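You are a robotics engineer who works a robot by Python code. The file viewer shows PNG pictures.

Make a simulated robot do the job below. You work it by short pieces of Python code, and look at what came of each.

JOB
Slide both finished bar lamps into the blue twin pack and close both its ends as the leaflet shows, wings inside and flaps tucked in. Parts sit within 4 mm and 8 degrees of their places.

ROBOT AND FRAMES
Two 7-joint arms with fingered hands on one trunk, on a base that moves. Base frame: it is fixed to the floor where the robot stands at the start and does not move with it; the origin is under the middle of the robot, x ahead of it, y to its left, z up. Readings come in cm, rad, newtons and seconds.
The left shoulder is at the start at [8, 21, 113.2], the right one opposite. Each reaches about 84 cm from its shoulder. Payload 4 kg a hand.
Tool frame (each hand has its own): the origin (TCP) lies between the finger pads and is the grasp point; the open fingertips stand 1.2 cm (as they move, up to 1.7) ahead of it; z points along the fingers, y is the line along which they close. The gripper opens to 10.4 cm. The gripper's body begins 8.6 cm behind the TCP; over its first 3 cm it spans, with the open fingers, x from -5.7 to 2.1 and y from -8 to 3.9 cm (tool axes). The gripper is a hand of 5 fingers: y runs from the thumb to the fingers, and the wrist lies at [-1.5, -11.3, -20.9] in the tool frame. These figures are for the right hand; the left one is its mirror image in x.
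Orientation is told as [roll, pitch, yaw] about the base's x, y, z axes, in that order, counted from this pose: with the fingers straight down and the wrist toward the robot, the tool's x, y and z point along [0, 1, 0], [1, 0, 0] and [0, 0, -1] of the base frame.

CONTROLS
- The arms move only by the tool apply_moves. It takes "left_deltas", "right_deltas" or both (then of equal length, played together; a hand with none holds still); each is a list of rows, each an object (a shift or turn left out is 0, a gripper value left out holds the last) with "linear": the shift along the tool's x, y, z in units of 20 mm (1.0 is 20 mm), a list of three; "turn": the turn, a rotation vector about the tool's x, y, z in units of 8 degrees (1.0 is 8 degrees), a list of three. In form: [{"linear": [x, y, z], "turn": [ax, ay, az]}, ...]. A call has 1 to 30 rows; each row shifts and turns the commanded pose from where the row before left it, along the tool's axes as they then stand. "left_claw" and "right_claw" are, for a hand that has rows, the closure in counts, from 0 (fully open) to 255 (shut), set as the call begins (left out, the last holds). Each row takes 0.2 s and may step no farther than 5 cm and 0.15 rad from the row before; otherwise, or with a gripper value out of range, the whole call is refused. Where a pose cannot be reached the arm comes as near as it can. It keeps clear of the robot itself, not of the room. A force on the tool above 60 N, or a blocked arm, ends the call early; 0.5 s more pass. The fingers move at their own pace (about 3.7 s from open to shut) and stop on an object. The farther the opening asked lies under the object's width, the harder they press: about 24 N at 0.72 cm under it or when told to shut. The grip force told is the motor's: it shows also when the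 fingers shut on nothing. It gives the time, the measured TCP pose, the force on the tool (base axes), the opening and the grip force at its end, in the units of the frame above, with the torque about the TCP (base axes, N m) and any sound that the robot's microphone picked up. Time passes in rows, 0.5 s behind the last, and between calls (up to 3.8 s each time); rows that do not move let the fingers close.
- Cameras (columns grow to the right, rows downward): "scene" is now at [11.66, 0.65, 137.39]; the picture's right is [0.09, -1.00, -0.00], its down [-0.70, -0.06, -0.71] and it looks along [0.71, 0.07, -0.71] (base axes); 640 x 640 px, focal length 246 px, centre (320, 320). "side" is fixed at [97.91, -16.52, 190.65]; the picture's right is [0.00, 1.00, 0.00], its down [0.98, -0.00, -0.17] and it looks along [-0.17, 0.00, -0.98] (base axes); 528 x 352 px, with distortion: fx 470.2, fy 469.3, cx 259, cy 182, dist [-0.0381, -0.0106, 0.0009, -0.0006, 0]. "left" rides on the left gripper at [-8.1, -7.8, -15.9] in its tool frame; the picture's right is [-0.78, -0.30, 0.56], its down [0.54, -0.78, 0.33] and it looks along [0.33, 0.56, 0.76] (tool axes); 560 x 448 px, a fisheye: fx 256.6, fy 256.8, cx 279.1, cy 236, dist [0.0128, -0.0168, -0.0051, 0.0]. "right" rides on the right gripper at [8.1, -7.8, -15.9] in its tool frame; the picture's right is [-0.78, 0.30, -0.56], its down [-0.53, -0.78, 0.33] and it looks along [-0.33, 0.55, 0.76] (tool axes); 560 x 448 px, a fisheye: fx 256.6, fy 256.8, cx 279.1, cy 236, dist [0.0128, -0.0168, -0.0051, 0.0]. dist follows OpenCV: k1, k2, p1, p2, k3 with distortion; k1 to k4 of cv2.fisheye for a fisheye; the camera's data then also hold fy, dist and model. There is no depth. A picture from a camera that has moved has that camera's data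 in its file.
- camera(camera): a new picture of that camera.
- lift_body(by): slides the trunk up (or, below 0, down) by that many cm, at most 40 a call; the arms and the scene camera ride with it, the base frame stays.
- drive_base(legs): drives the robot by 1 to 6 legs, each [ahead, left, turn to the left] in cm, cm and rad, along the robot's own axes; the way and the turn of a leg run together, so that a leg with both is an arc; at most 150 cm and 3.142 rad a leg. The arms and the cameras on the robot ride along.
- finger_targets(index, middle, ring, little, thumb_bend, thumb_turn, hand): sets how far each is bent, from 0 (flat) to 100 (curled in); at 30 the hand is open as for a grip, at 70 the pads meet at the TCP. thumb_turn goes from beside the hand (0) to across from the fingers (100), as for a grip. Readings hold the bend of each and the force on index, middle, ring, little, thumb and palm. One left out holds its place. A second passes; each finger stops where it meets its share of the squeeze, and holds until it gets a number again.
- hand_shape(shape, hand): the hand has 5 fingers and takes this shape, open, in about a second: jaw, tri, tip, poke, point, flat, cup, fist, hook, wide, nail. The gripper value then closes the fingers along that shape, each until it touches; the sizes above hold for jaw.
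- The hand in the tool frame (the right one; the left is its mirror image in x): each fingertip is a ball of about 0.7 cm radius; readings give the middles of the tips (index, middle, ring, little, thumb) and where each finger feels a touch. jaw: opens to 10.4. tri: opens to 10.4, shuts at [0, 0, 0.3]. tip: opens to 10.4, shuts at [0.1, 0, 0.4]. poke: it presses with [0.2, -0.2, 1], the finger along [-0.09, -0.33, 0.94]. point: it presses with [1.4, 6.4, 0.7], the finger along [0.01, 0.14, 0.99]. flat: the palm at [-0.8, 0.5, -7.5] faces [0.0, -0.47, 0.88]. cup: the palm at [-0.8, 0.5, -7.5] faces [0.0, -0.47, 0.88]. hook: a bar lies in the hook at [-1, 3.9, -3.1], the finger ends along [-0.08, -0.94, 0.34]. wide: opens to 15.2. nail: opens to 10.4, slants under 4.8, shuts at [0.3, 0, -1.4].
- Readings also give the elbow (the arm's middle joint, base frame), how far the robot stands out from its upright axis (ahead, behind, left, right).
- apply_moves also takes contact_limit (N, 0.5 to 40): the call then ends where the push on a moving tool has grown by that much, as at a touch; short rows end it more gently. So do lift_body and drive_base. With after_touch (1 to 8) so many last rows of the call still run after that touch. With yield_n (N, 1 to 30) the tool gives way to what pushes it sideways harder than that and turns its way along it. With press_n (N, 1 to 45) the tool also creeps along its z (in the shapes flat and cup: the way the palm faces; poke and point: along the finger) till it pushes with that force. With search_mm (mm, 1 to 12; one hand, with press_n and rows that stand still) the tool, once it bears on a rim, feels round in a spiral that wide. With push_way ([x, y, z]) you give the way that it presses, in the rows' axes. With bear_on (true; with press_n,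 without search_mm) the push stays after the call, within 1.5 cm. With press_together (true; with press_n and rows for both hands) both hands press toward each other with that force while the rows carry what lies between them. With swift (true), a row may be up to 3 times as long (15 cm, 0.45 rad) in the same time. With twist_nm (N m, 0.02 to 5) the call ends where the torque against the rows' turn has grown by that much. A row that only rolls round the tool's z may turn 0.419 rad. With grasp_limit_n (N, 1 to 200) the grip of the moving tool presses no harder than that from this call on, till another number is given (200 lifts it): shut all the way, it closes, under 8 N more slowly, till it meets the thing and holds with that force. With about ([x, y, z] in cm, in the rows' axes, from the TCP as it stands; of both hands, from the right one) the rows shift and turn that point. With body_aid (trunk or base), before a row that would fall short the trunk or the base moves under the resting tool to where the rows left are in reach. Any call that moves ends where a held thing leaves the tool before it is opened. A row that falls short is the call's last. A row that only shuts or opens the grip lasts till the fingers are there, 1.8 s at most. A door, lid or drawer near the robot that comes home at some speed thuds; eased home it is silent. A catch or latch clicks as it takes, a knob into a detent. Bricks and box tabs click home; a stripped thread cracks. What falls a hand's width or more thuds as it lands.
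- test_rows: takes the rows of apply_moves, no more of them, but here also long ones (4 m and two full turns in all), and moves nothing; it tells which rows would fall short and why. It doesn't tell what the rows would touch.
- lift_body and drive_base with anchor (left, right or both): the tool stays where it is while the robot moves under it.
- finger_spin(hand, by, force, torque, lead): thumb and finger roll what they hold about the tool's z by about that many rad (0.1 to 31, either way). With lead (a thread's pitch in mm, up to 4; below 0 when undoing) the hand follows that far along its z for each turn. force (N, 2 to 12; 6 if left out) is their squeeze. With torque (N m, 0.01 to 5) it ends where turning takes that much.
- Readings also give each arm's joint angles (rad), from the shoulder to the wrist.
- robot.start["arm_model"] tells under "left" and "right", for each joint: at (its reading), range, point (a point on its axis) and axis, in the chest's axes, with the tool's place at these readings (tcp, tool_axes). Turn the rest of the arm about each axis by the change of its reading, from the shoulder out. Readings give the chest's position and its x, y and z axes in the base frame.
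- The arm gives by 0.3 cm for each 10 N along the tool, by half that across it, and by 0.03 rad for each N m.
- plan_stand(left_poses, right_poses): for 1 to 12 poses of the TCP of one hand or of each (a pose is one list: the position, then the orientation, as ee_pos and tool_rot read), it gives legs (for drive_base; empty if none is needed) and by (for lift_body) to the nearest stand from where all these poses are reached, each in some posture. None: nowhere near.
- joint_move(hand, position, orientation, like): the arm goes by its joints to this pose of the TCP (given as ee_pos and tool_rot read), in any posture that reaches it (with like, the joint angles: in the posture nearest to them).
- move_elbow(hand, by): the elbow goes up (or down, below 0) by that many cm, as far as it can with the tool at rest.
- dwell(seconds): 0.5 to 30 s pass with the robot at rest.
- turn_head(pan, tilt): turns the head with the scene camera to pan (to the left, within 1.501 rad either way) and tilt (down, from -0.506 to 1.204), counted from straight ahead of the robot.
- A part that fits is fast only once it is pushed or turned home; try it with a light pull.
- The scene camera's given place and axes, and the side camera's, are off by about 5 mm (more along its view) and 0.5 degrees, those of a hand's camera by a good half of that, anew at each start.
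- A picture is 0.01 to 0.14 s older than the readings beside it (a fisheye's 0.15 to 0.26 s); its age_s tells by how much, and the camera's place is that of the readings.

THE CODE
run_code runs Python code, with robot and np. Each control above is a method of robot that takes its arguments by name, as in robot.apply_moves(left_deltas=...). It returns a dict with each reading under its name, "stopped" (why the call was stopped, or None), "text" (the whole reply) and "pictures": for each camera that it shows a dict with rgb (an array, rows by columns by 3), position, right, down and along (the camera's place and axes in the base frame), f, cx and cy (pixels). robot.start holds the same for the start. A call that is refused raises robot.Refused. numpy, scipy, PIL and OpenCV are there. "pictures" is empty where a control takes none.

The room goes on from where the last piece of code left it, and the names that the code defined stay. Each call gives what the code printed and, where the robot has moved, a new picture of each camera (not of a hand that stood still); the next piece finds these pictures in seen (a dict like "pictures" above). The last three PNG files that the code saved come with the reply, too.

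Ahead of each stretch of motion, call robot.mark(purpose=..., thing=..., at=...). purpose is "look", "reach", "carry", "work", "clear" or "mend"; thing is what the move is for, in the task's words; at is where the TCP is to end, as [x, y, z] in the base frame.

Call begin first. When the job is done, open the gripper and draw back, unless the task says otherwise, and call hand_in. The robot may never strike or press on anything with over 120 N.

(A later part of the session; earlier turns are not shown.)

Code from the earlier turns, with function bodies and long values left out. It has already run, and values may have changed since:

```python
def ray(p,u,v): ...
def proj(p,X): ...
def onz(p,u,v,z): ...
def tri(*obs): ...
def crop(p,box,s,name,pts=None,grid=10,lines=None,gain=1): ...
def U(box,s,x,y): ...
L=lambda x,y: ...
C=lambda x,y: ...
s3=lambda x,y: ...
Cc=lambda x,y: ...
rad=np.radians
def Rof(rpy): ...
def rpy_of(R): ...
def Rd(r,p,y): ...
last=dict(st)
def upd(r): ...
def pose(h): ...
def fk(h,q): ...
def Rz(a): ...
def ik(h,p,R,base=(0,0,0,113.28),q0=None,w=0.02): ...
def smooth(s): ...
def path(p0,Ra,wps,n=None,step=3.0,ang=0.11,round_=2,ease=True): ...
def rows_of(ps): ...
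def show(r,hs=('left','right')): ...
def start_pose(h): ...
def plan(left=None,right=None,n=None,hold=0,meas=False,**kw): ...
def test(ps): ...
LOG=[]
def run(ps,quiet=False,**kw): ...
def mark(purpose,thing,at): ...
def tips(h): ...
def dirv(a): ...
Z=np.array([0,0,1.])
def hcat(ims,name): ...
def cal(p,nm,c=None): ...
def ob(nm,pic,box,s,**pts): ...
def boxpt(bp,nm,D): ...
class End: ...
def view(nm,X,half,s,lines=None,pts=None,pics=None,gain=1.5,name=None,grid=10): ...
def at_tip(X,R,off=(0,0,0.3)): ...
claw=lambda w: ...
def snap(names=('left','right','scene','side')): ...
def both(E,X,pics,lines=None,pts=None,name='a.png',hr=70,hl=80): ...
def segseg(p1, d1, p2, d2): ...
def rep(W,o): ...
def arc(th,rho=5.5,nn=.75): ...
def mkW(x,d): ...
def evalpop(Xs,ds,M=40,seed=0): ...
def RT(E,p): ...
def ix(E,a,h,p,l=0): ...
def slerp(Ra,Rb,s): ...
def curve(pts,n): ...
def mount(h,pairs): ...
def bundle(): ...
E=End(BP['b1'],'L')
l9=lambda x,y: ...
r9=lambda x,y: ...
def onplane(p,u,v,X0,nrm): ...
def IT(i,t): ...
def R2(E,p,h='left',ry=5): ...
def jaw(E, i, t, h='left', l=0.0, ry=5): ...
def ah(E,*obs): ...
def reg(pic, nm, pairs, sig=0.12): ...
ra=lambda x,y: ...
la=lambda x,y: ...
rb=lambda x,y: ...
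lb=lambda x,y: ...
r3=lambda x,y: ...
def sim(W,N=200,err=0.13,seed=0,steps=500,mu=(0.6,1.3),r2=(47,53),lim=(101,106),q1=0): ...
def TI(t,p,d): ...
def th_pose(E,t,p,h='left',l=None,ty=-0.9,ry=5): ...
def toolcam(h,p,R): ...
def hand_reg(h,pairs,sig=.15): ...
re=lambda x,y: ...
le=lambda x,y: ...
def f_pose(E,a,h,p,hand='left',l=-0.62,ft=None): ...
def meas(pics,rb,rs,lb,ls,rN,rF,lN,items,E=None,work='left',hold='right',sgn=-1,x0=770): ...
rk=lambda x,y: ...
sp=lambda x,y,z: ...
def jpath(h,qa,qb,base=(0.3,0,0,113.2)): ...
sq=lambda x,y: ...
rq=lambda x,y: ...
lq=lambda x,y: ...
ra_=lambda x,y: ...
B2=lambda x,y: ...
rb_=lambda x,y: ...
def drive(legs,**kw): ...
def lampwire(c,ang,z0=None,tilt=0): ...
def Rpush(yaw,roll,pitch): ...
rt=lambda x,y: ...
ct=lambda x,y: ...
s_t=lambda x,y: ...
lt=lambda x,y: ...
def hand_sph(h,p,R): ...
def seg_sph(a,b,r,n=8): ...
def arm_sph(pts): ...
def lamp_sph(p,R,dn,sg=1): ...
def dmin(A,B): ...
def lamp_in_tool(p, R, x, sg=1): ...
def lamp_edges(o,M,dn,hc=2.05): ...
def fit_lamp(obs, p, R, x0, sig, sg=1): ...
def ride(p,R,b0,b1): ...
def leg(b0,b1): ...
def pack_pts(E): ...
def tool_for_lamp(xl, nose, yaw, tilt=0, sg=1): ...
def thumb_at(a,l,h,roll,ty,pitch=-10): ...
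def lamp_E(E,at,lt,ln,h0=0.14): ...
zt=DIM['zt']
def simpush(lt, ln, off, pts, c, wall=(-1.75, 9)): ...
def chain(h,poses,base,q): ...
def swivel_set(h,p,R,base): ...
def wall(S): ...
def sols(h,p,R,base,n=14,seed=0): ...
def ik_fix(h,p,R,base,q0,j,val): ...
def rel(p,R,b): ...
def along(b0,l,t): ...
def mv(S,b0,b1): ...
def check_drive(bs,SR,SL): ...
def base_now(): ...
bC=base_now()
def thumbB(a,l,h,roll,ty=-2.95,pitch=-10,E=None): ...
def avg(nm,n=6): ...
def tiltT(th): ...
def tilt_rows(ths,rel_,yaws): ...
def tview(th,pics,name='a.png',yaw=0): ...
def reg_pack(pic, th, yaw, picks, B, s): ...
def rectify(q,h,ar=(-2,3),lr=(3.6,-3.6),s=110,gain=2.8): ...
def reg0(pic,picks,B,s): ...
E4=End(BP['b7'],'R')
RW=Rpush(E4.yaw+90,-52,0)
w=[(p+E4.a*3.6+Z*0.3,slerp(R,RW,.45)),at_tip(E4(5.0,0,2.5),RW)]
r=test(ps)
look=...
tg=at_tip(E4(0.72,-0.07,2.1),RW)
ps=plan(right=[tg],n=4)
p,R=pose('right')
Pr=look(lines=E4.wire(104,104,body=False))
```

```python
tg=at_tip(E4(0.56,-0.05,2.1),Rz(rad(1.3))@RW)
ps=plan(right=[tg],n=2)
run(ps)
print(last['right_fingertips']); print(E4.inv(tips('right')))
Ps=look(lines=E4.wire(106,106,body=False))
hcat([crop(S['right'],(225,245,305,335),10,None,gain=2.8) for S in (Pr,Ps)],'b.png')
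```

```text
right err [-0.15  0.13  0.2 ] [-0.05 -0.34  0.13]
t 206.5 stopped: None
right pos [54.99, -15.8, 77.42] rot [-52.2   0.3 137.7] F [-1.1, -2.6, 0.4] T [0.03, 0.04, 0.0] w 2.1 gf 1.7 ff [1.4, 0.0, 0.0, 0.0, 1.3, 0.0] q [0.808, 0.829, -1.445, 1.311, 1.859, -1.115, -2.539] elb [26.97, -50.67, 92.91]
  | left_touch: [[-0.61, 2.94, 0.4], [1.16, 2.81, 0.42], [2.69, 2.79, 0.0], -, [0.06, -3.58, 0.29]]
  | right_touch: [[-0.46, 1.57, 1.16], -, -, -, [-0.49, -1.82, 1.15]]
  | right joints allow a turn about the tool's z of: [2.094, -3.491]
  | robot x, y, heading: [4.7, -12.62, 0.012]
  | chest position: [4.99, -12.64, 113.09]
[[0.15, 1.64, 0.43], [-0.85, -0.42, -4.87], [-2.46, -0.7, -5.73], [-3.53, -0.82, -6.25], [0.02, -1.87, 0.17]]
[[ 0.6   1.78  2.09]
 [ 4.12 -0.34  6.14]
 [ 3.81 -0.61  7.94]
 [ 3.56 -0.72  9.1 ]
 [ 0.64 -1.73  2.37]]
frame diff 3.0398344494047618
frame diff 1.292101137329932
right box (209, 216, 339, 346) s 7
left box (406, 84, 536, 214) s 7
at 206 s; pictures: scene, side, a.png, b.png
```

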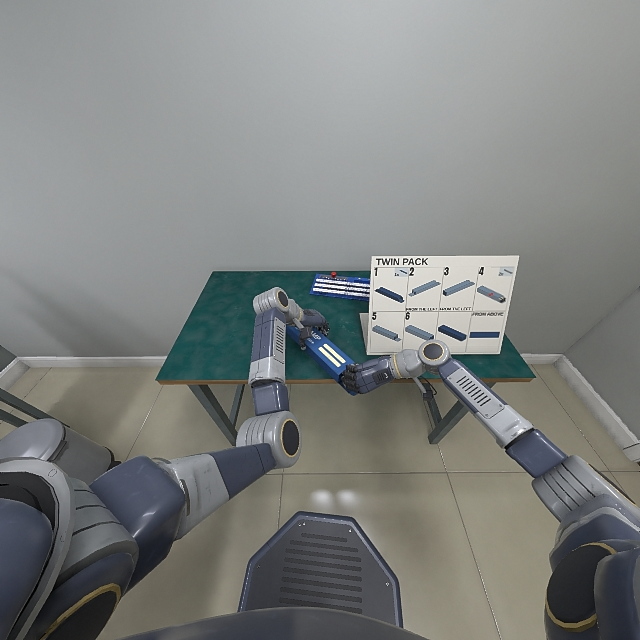

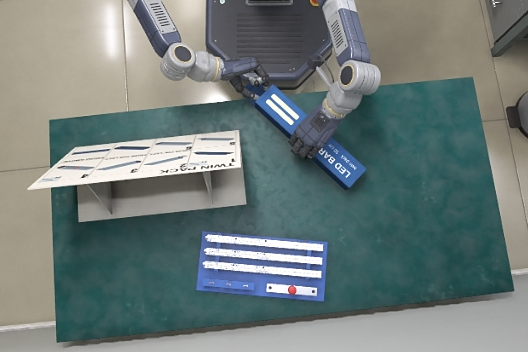

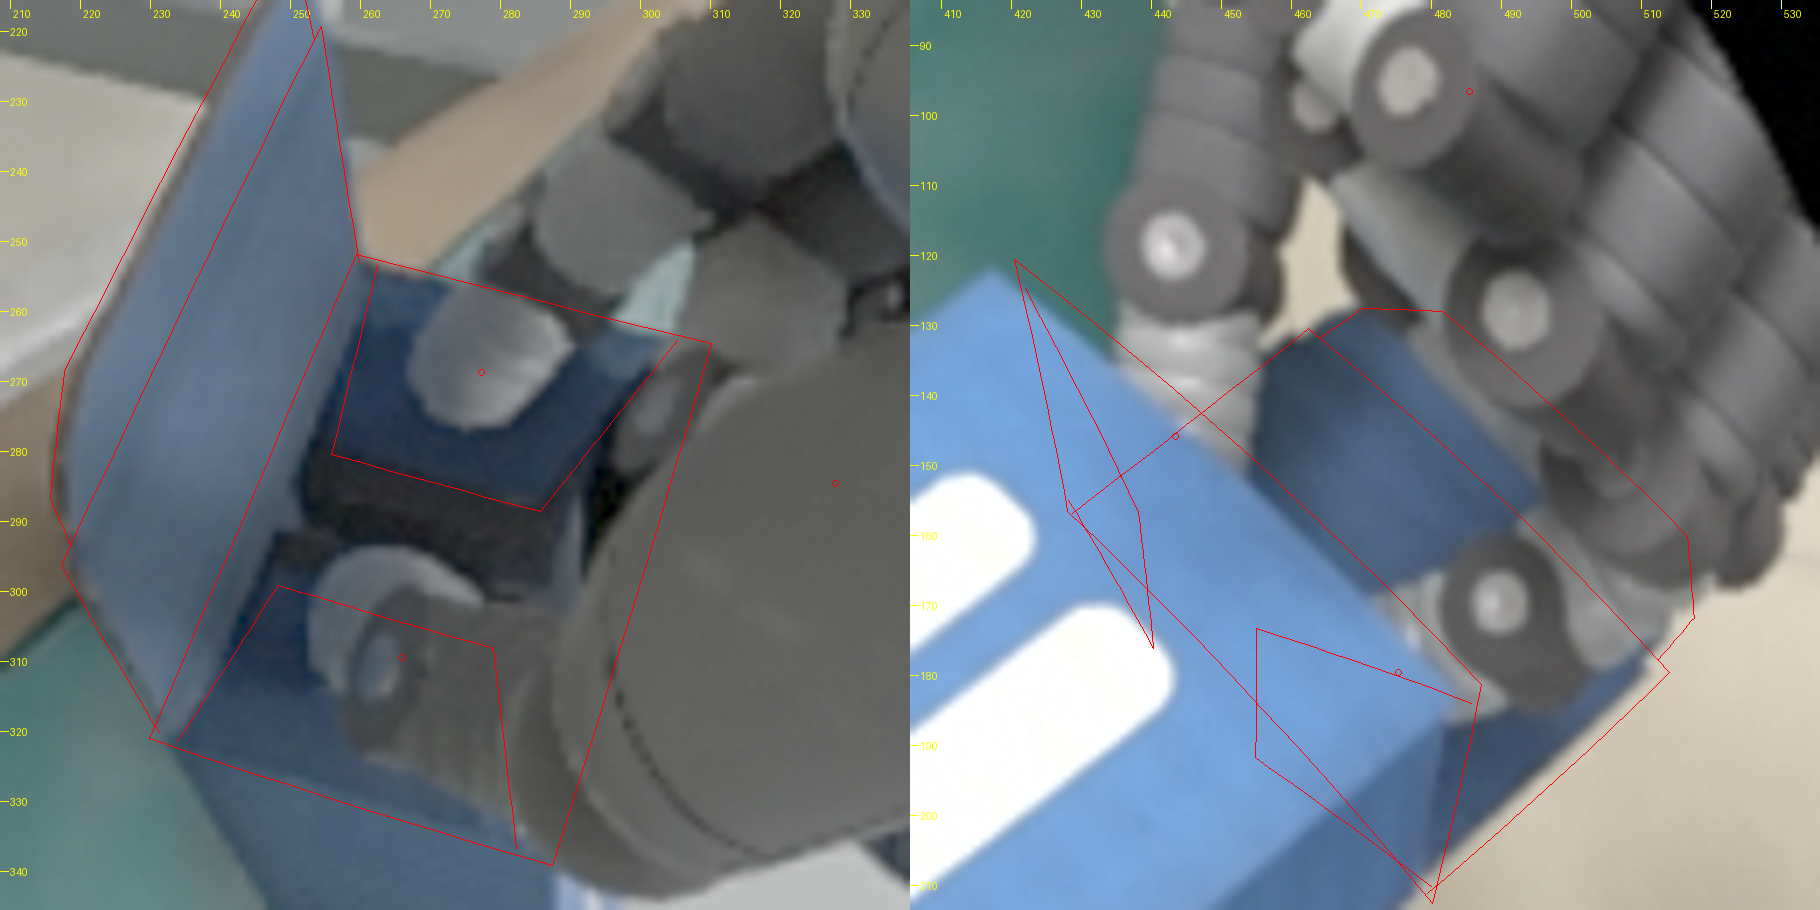

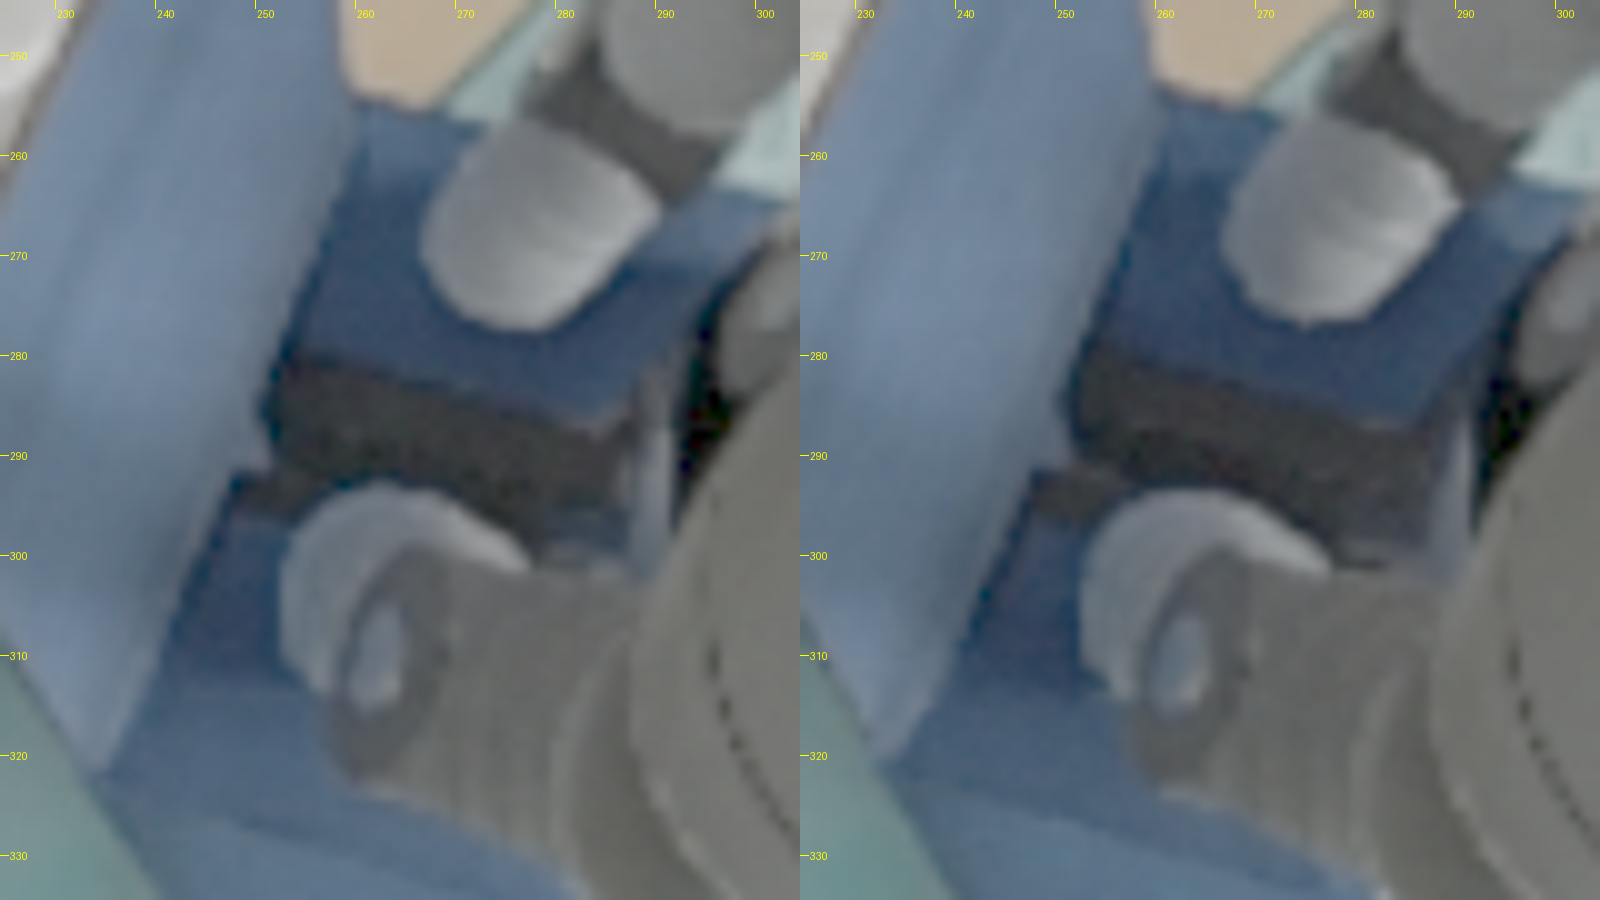

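```python
for i in range(8,27):
    r=LOG[i]; p=np.array(r['left_ee_pos']); R=Rof(r['left_tool_rot'])
    tt=r.get('left_touch'); 
    print(i,r['t'],'tips',r['left_fingertips'][1],r['left_fingertips'][4],'touch',[None if not isinstance(k,list) else E.inv(p+R@k).round(2).tolist() for k in tt] if tt else None)
cur=start_pose('right'); q=None
for nm,w in [('back',at_tip(E4(6,0,2.4),RW)),('mid',at_tip(E4(10,0.5,1.5),slerp(RW,R2(E4,60,'right'),.55))),('far',th_pose(E4,(9,-1.1),60,'right',ty=-2.35)),('under',th_pose(E4,(5.5,-1.1),60,'right',ty=-2.35)),('crease',th_pose(E4,(4.6,2),60,'right',ty=-2.35)),('w',jaw(E4,(0.55,2.75),(2.95,-1.1),'right')[0]),('t71',th_pose(E4,(1.33,3.72),71.5,'right')),('51',th_pose(E4,(3,2.9),51,'right')),('75',th_pose(E4,(1.4,2.6),75,'right'))]:
    o=chain('right',path(*cur,[w],n=8),(*bC,113.1),q); q=o[-1][0]; cur=w
    print('  ',nm,q.round(2),round(max(k[1] for k in o),2),o[-1][2][3].round(0))
```

```text
8 26.4 tips [0.9, -0.46, -4.75] [0.01, -1.15, 0.25] touch [[6.09, -0.71, 0.39], None, None, None, None]
9 29.1 tips [0.9, -0.46, -4.75] [0.04, -1.23, 0.36] touch [None, None, None, None, [4.4, -0.04, 2.04]]
10 30.5 tips [0.9, -0.46, -4.75] [-0.1, -1.18, 0.29] touch [None, None, None, None, [4.17, -0.53, 1.17]]
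11 31.7 tips [0.9, -0.46, -4.75] [0.06, -1.2, 0.38] touch None
12 35.4 tips [1.09, 2.24, 0.5] [-0.05, -2.35, 0.33] touch None
13 36.8 tips [1.01, 2.19, 0.33] [-0.05, -2.35, 0.33] touch [None, [-0.27, 0.04, 4.5], [-0.15, 1.64, 2.88], None, None]
14 38.1 tips [1.08, 1.0, 0.25] [-0.07, -0.69, 0.04] touch [[1.59, -1.58, 2.13], [-0.2, 0.13, 4.92], None, None, [1.59, -1.08, 2.09]]
15 40.4 tips [1.15, 1.32, 0.27] [0.04, -1.48, 0.33] touch [None, None, None, None, [2.62, -1.06, 2.36]]
16 43.8 tips [1.05, 3.79, 0.39] [0.04, -1.48, 0.33] touch [None, None, None, None, [0.63, -1.18, 3.34]]
17 48.3 tips [1.06, 1.87, 0.6] [0.07, -1.68, 0.21] touch [None, None, None, None, [0.57, -0.85, 3.21]]
18 51.5 tips [1.1, 0.92, 0.34] [0.07, -1.68, 0.21] touch [None, [-0.09, 0.13, 4.71], None, None, None]
19 52.6 tips [1.1, 0.55, 0.35] [0.07, -1.68, 0.21] touch [None, [0.88, 0.18, 4.71], None, None, None]
20 54.4 tips [1.05, 0.79, 0.26] [0.07, -1.68, 0.21] touch [None, [0.82, 0.15, 4.55], None, None, None]
21 55.6 tips [1.05, 0.79, 0.26] [0.07, -1.68, 0.21] touch [None, [0.91, 0.27, 3.89], None, None, None]
22 57.3 tips [1.2, 0.55, 0.28] [-0.18, -2.0, 0.27] touch [None, None, None, None, [1.02, -1.31, 3.54]]
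23 59.0 tips [1.07, 0.62, 0.31] [0.08, -1.66, 0.3] touch [None, [0.98, -0.13, 4.05], None, None, None]
24 60.1 tips [1.18, 0.83, 0.4] [-0.01, -1.76, 0.28] touch [[0.73, -1.73, 4.33], [0.61, -0.13, 4.32], None, None, [0.67, -0.86, 2.36]]
25 62.0 tips [1.16, 0.26, 0.28] [-0.05, -1.68, 0.36] touch [None, [-0.59, 0.28, 4.94], None, None, [0.22, -1.17, 3.73]]
26 65.4 tips [1.07, 2.65, 0.37] [0.14, -1.86, 0.31] touch [None, None, None, None, [-0.71, -0.58, 3.02]]
   back [ 1.05  0.78 -1.54  1.46  1.82 -1.17 -2.53] 0.0 [ 22. -53.  92.]
   mid [ 1.56  0.47 -1.71  1.4   2.07 -1.21 -2.31] 0.0 [ 11. -47.  87.]
   far [ 1.87  0.44 -2.17  1.4   2.55 -0.84 -2.21] 0.0 [  8. -46.  86.]
   under [ 1.71  0.35 -2.03  1.35  2.49 -0.8  -2.19] 0.0 [ 10. -44.  85.]
   crease [ 1.67  0.38 -2.01  1.46  2.47 -0.71 -2.11] 0.0 [ 10. -45.  86.]
   w [ 1.55  0.32 -1.89  1.34  2.43 -0.73 -2.14] 0.0 [ 12. -44.  85.]
   t71 [ 1.46  0.2  -1.7   1.24  2.51 -0.97 -2.28] 0.0 [ 12. -40.  84.]
   51 [ 1.48  0.51 -1.97  1.55  2.41 -0.47 -1.92] 0.0 [ 13. -49.  87.]
   75 [ 1.3   0.2  -1.57  1.12  2.62 -1.07 -2.38] 0.0 [ 13. -40.  84.]
at 206 s; pictures: none, as the robot has not moved
```

```python
Rm=slerp(RW,R2(E4,66,'right'),.2)
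tg=at_tip(E4(7.5,0.3,2.9),Rm)
p,R=start_pose('right')
ps=plan(right=[(p+E4.a*3,R),tg],n=6,round_=1); r=test(ps)
print(E4.inv(tg[0]+np.array([[0,-6,.2],[0,-7,-2],[.6,5.9,.3],[-2.7,1,0]])@Rm.T))
if r['text'].startswith('every row'):
    mark('reach','flap of the open end',tg[0])
    r=run(ps,right_claw=claw(6))
    if not r['stopped']:
        r=upd(robot.hand_shape(shape='jaw',hand='right')); show(r,['right'])
    Pt=look(lines=E4.wire(54,54,body=False))
    view('right',E4(1,0,2.5),(50,55),10,pics=Pt,gain=2.8,name='b.png')
```

```text
n 6 every row is in reach
right fingertips at the last pose, as now bent (base frame): [[49.2, -19.2, 78.1], [48.2, -23.8, 81.4], [49.0, -24.2, 83.1], [49.4, -24.4, 84.2], [51.1, -21.8, 77.4]]
[[ 8.45 -5.41  1.32]
 [10.36 -6.47  2.34]
 [ 6.99  6.09  4.06]
 [ 6.05  0.41  5.4 ]]
right err [ 0.03  0.09 -0.03] [ 0.06 -0.27  0.13]
t 208.2 stopped: None
right pos [50.12, -20.62, 77.99] rot [-52.5 -15.8 127.8] F [0.6, 0.5, -0.3] T [-0.01, 0.02, -0.01] w 5.99 gf 0.1 ff [0.0, 0.1, 0.0, 0.0, 0.0, 0.1] q [1.204, 0.661, -1.546, 1.447, 1.934, -1.213, -2.473] elb [18.13, -51.34, 89.62]
  | left_touch: [[-0.56, 2.92, 0.44], [1.11, 2.82, 0.35], [2.69, 2.82, 0.07], -, [-0.02, -3.63, 0.29]]
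  | right joints allow a turn about the tool's z of: [1.571, -3.665]
  | robot x, y, heading: [4.7, -12.62, 0.012]
  | chest position: [4.97, -12.63, 113.11]
t 209.1 stopped: None
right pos [50.28, -20.64, 78.18] rot [-52.3 -15.8 127.7] F [-0.9, -0.1, 0.1] T [0.0, 0.03, -0.02] w 9.44 gf 0.0 ff [0.0, 0.0, 0.0, 0.0, 0.0, 0.0] q [1.204, 0.663, -1.545, 1.445, 1.936, -1.215, -2.473] elb [18.13, -51.34, 89.62]
  | left_touch: [[-0.65, 2.91, 0.46], [1.07, 2.82, 0.37], [2.74, 2.84, 0.03], -, [0.06, -3.58, 0.23]]
  | robot x, y, heading: [4.7, -12.62, 0.012]
  | chest position: [4.97, -12.63, 113.11]
frame diff 1.6117493090986394
frame diff 4.573037574404762
right box (205, 241, 335, 371) s 7
left box (405, 84, 535, 214) s 7
right box (221, 253, 321, 363) s 10
at 210 s; pictures: scene, right, side, a.png, b.png
```

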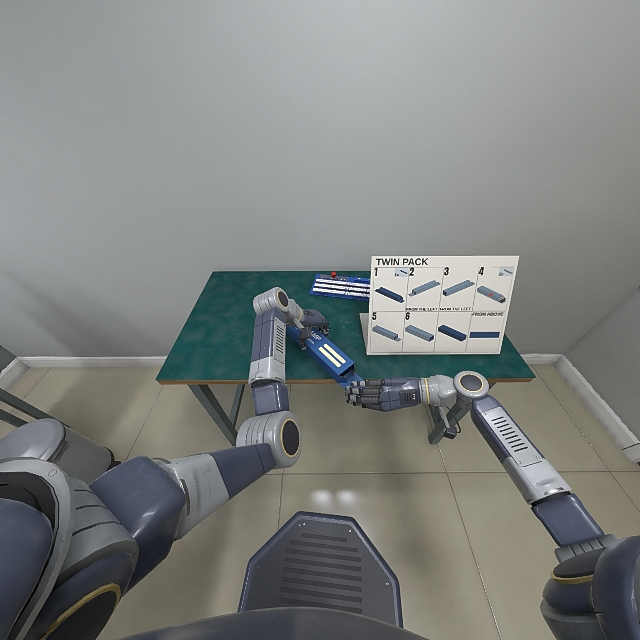

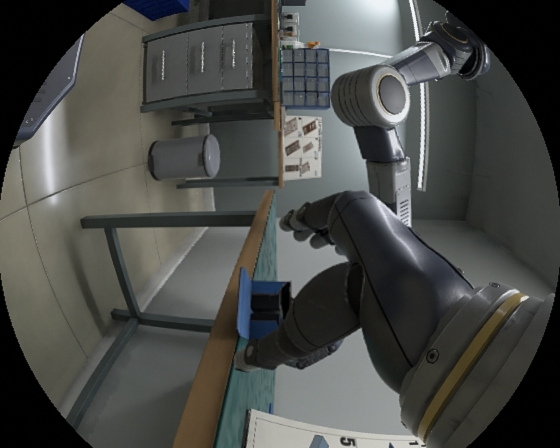

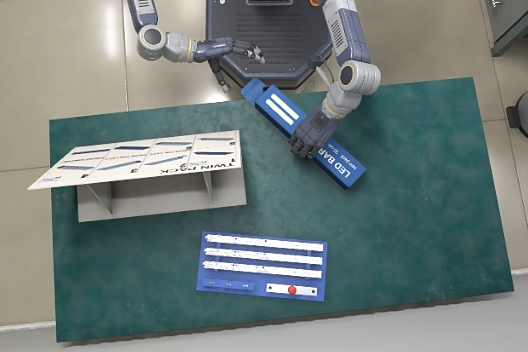

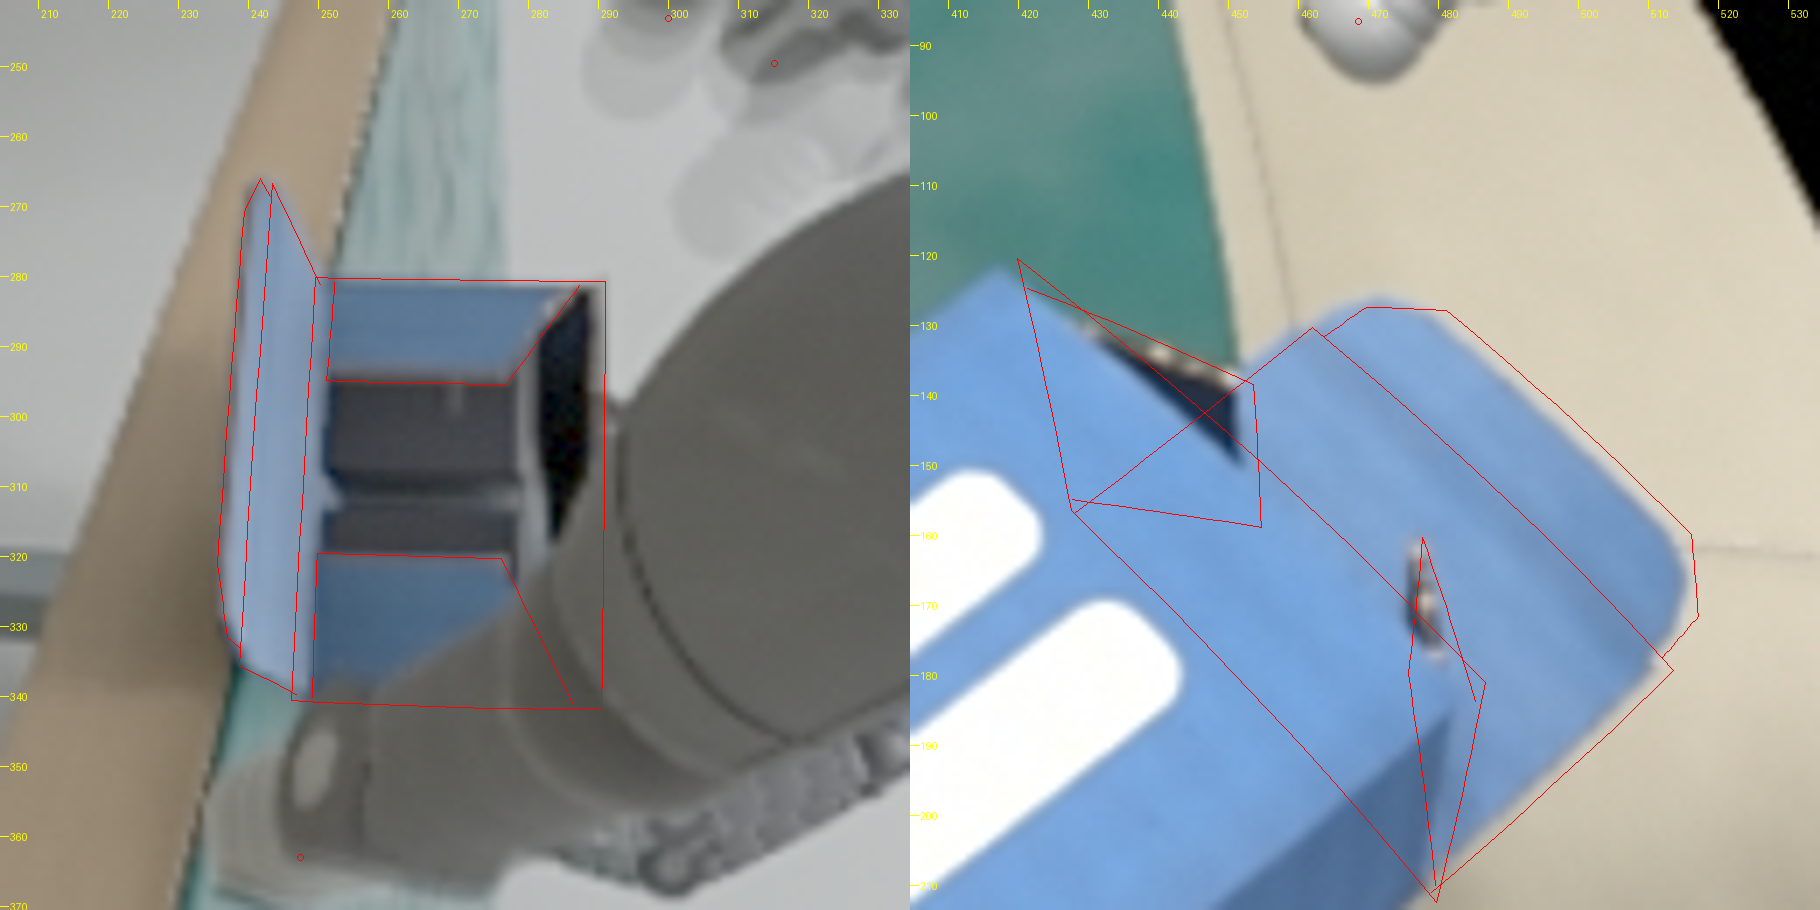

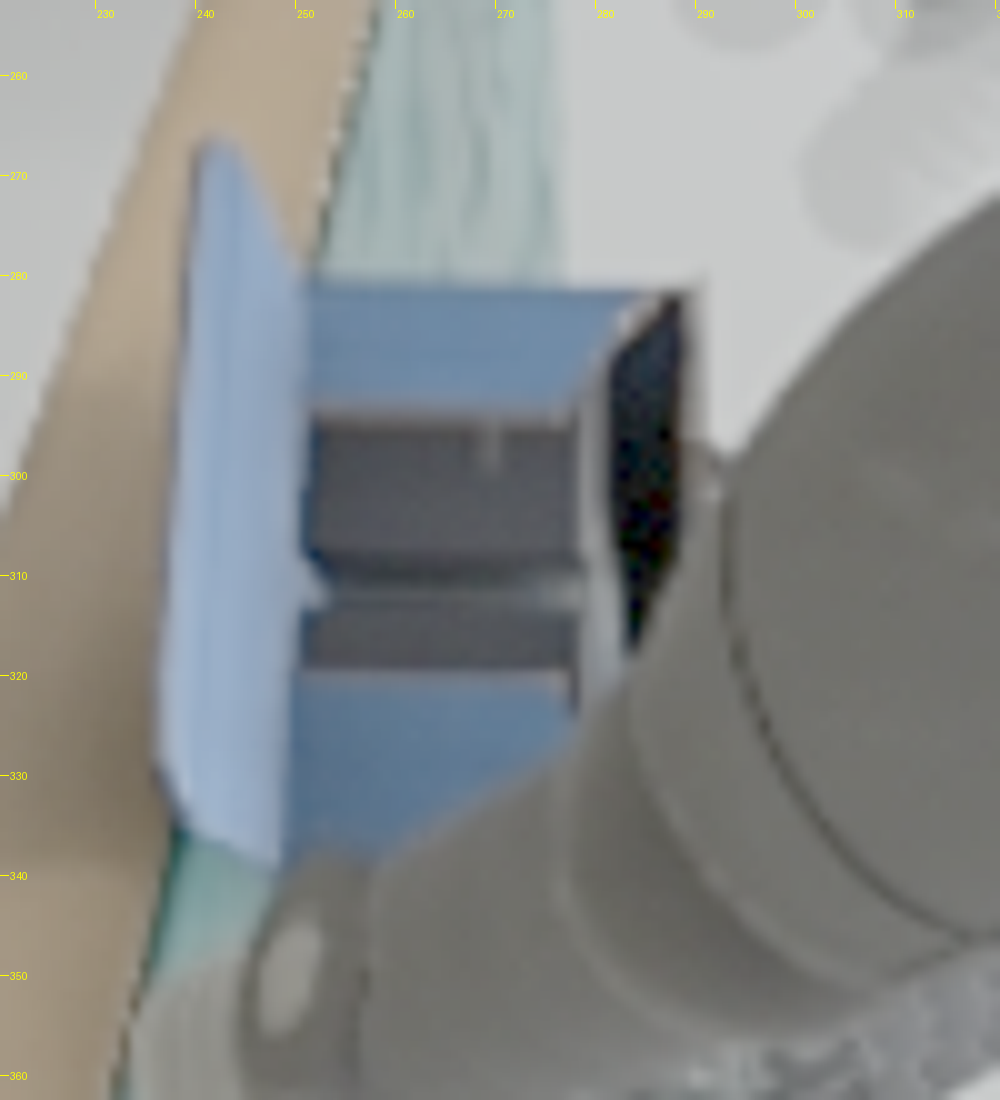

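```python
TY=-1.36
def thp(a,h,p,ty=None): return th_pose(E4,(a,h),p,'right',ty=TY if ty is None else ty)
p,R=start_pose('right'); Rg=R2(E4,67,'right')
w=[at_tip(E4(9.3,0.8,1.5),slerp(R,Rg,.55)),thp(8.8,-1.0,67),thp(5.7,-1.0,67)]
ps=plan(right=w,n=15,round_=1); r=test(ps)
tt=np.arange(16)*.2+.25; half=np.maximum(1.36,5.95-1.4*tt)
print(np.array([E4.inv(k[0]+k[1]@[0,-y,.3]) for k,y in zip(ps['right'],half)]).round(1).T)
print(np.array([E4.inv(k[0]+k[1]@[0.6,y,.3]) for k,y in zip(ps['right'],half)]).round(1).T)
nE=dirv(6.0); B0=np.array([53.4,5.8,0])
def bench_clear(S):
    dx=np.maximum(0,-(S[:,:3]-B0)@nE); dz=np.maximum(0,np.maximum(S[:,2]-zt,zt-3.5-S[:,2])); return (np.hypot(dx,dz)-S[:,3]).min()
print([round(bench_clear(hand_sph('right',*k)),1) for k in ps['right']])
```

```text
n 15 every row is in reach
right fingertips at the last pose, as now bent (base frame): [[52.3, -16.2, 80.6], [53.7, -17.2, 80.6], [54.7, -18.5, 80.7], [54.9, -21.0, 81.2], [49.6, -19.9, 69.8]]
[[ 8.3  8.6  8.9  9.2  9.5  9.8 10.1 10.4 10.4 10.2  9.9  9.6  9.3  8.7  7.4  5.7]
 [-5.  -4.6 -4.1 -3.6 -3.1 -2.5 -1.9 -1.4 -0.8 -0.3  0.1  0.5  0.8  1.   1.1  1.1]
 [ 1.4  1.   0.7  0.3 -0.1 -0.5 -0.8 -1.  -1.3 -1.4 -1.5 -1.6 -1.6 -1.5 -1.3 -1.1]]
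[[7.  7.1 7.2 7.3 7.4 7.6 7.8 8.  8.1 8.  7.8 7.7 7.6 7.2 6.1 4.6]
 [5.8 5.5 5.2 4.9 4.5 4.1 3.7 3.4 3.  2.7 2.3 2.1 1.9 1.7 1.7 1.7]
 [4.  4.1 4.1 4.2 4.2 4.2 4.1 4.  3.8 3.5 3.2 2.9 2.5 2.1 1.8 1.5]]
[np.float64(4.4), np.float64(4.5), np.float64(4.6), np.float64(4.9), np.float64(5.1), np.float64(5.5), np.float64(5.9), np.float64(6.3), np.float64(6.2), np.float64(5.8), np.float64(5.3), np.float64(4.9), np.float64(4.5), np.float64(4.0), np.float64(3.2), np.float64(2.3)]
at 212 s; pictures: scene, side
```

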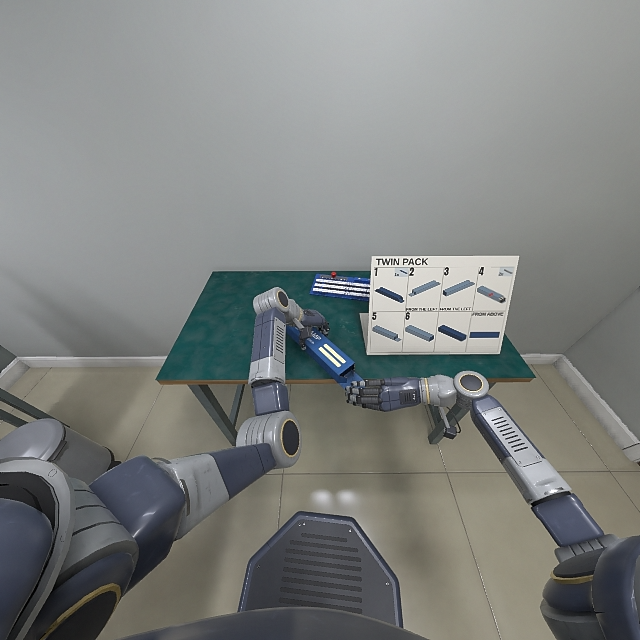

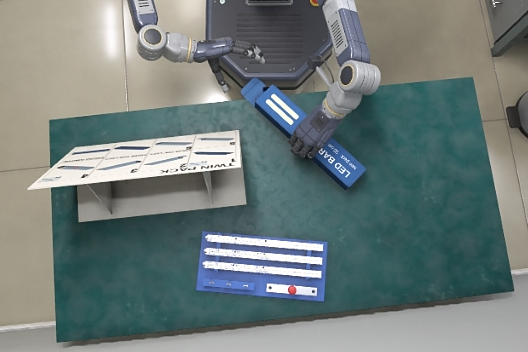

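```python
mark('reach','tongue of the flap',w[-1][0])
run(ps,right_claw=claw(1.27))
print(last['right_fingertips']); print(E4.inv(tips('right')))
LP=[(E4(0,3.24,4.44),(482.6,184.4)),(E4(0,-3.24,4.44),(416.8,121.6)),(E4(4.34,3.12,.08),(511.2,178.9))]
def look(name='a.png',lines=None,X=None,gr=1.8,hr=75,hl=65):
    S={'right':avg('right',3),'left':avg('left',3)}; X=E4(2.2,0,2.5) if X is None else X
    cl,x=reg(S['left'],'left',LP,.3); cr=cal(S['right'],'right'); S['cl']=cl; S['cr']=cr; ims=[]
    for c,hh,g in ((cr,hr,gr),(cl,hl,1.4)):
        u,v=proj(c,X)[0]; b=(int(u-hh),int(v-hh),int(u-hh)+2*hh,int(v-hh)+2*hh); s=int(460/hh); print('box',b,s)
        ims.append(crop(c,b,s,None,pts=tips('right')[[0,1,2,4]],lines=lines,gain=g))
    hcat(ims,name); return S
Pu=look(lines=E4.wire(54,54,body=False))
```

```text
right err [-0.07 -0.04 -0.11] [ 0.12 -0.18  0.04]
t 215.3 stopped: None
right pos [51.07, -18.51, 75.18] rot [  4.9 -67.2  46.4] F [0.3, -0.6, 0.7] T [-0.03, -0.01, 0.0] w 1.25 gf 0.1 ff [0.0, 0.1, 0.0, 0.0, 0.1, 0.1] q [1.735, 0.293, -1.997, 1.218, 2.567, -1.0, -2.323] elb [9.92, -42.74, 84.37]
  | left_touch: [[-0.67, 2.87, 0.41], [1.1, 2.81, 0.37], [2.76, 2.82, -0.07], -, [-0.01, -3.62, 0.33]]
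  | right joints allow a turn about the tool's z of: [0.175, -1.745]
  | robot x, y, heading: [4.7, -12.62, 0.012]
  | chest position: [5.13, -12.72, 113.06]
[[0.52, 1.25, 0.41], [-1.12, 1.29, 0.36], [-2.68, 1.31, 0.0], [-4.17, 1.54, -1.22], [0.08, -1.33, 0.28]]
[[ 4.65  1.65  1.25]
 [ 4.55  0.01  1.25]
 [ 4.75 -1.57  1.36]
 [ 5.66 -3.16  1.99]
 [ 5.74  1.2  -1.09]]
frame diff 8.11217182185374
frame diff 10.940566539115647
box (209, 189, 359, 339) 6
box (404, 84, 534, 214) 7
at 215 s; pictures: scene, right, side, a.png
```

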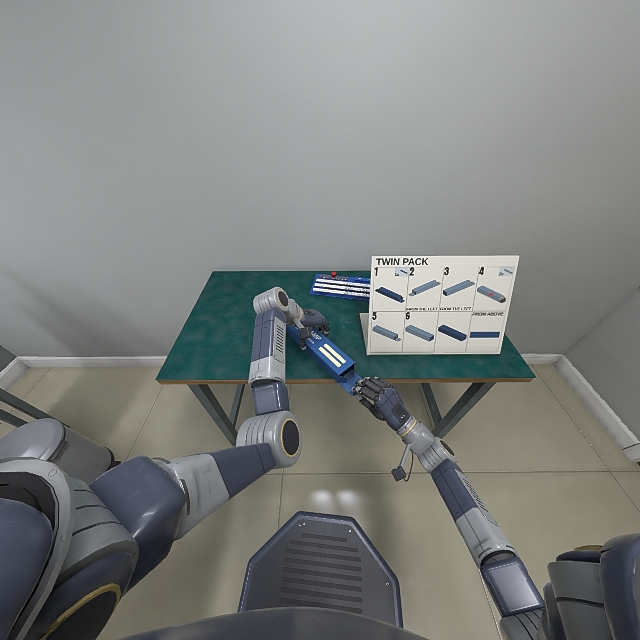

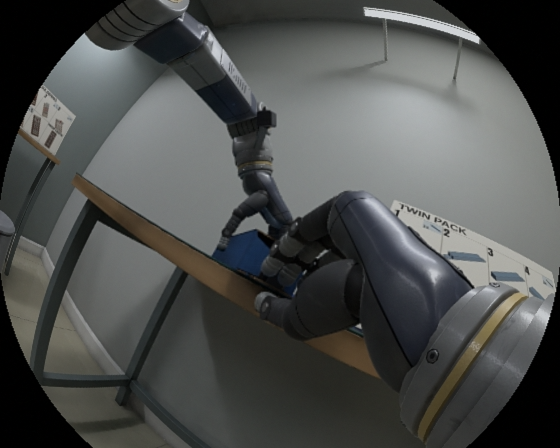

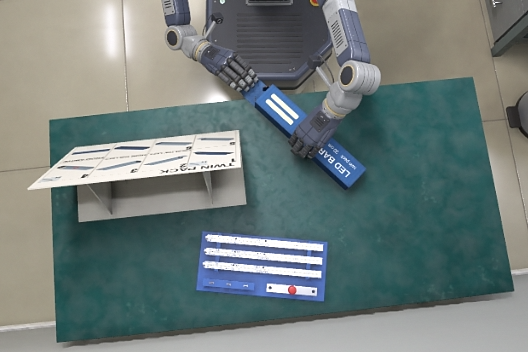

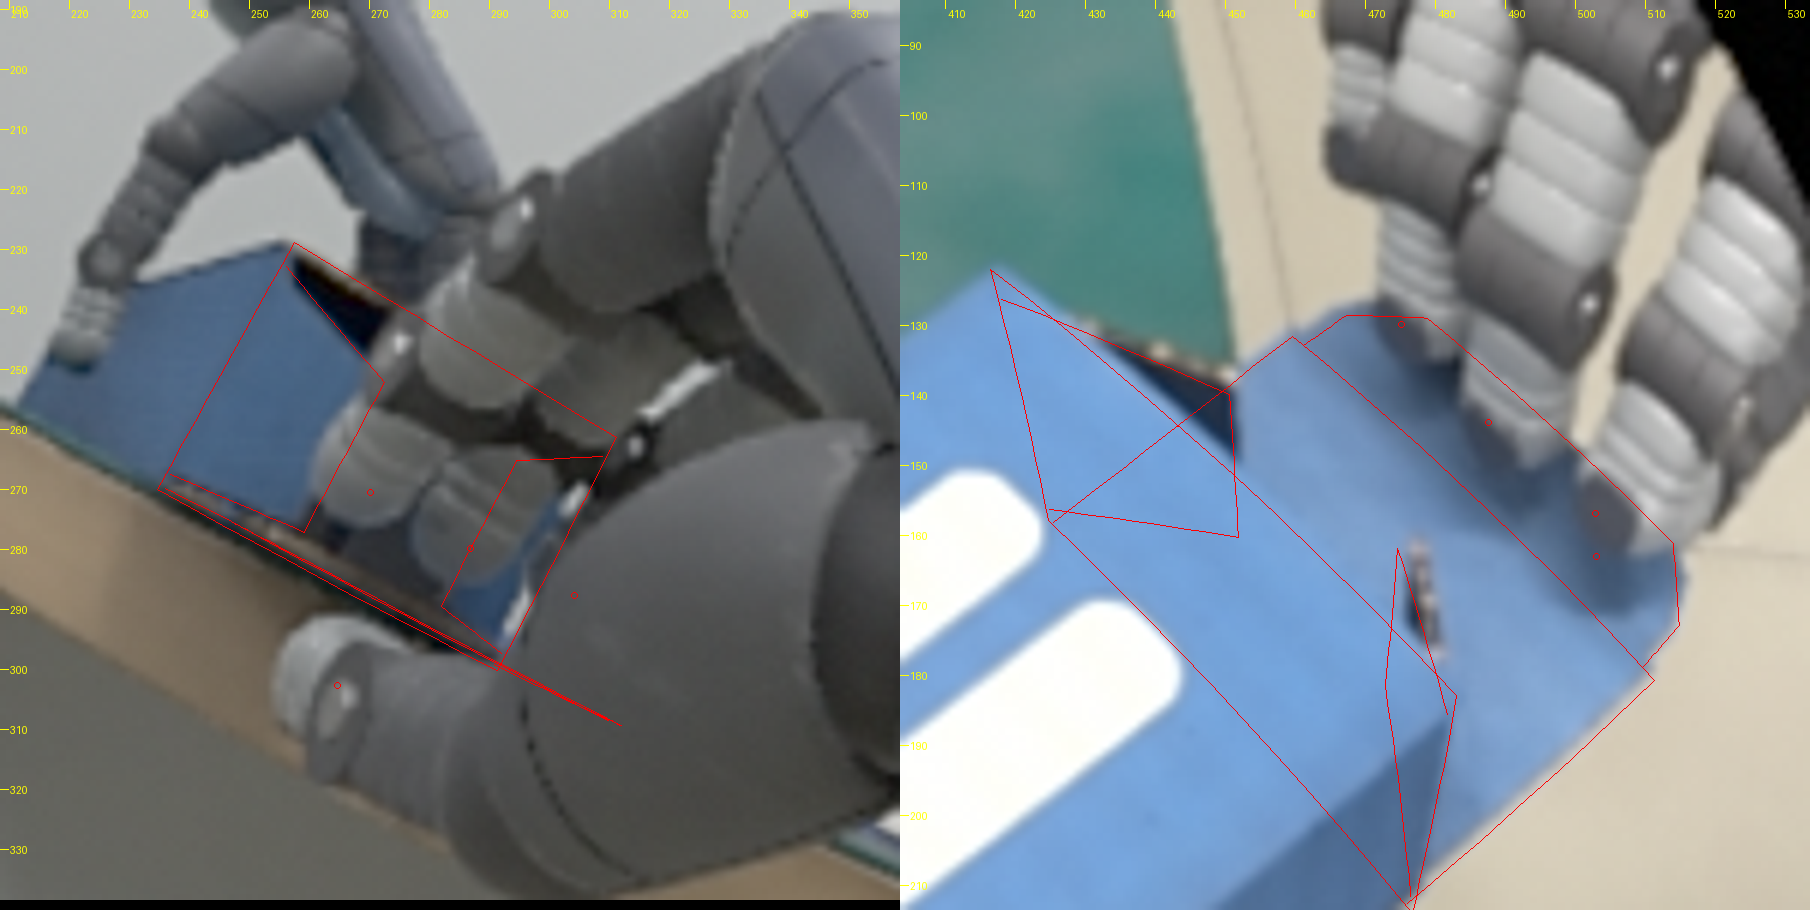

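```python
c=curve([(5.7,-1.0),(5.9,0.8),(5.35,1.9),(4.75,2.0)],9); pp=np.linspace(67,60,10)
ps={'right':[start_pose('right')]+[thp(*k,p_) for k,p_ in zip(c[1:],pp[1:])]}; r=test(ps)
if r['text'].startswith('every row'):
    mark('work','tongue of the flap',ps['right'][-1][0])
    run(ps,contact_limit=5)
    print(E4.inv(tips('right')))
    Pv=look(lines=E4.wire(54,54,9,100,body=False))
```

```text
n 9 every row is in reach
right fingertips at the last pose, as now bent (base frame): [[52.0, -16.5, 79.2], [53.3, -17.6, 79.2], [54.4, -18.8, 79.4], [55.0, -20.5, 80.1], [51.5, -17.9, 76.9]]
right err [-0.26 -0.05 -0.02] [ 0.25 -0.05  0.28]
t 217.6 stopped: None
right pos [51.65, -17.72, 78.22] rot [  5.3 -60.2  46.3] F [-0.9, -1.4, -0.9] T [-0.05, 0.01, 0.01] w 1.25 gf 0.0 ff [0.0, 0.1, 0.1, 0.1, 2.1, 0.1] q [1.705, 0.396, -2.044, 1.443, 2.501, -0.735, -2.145] elb [9.92, -45.48, 85.73]
  | left_touch: [[-0.69, 2.84, 0.36], [1.09, 2.77, 0.41], [2.66, 2.78, 0.02], -, [0.06, -3.53, 0.27]]
  | right_touch: [-, -, -, -, [-0.25, -1.31, 0.97]]
  | right joints allow a turn about the tool's z of: [0.349, -5.061]
  | robot x, y, heading: [4.7, -12.62, 0.012]
  | chest position: [5.12, -12.75, 113.06]
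[[ 3.57  1.78  4.19]
 [ 3.46  0.14  4.17]
 [ 3.63 -1.44  4.29]
 [ 4.45 -3.04  5.03]
 [ 5.01  1.19  1.78]]
frame diff 11.654282259778912
frame diff 1.4280598958333333
box (198, 217, 348, 367) 6
box (404, 84, 534, 214) 7
at 218 s; pictures: scene, right, side, a.png
```

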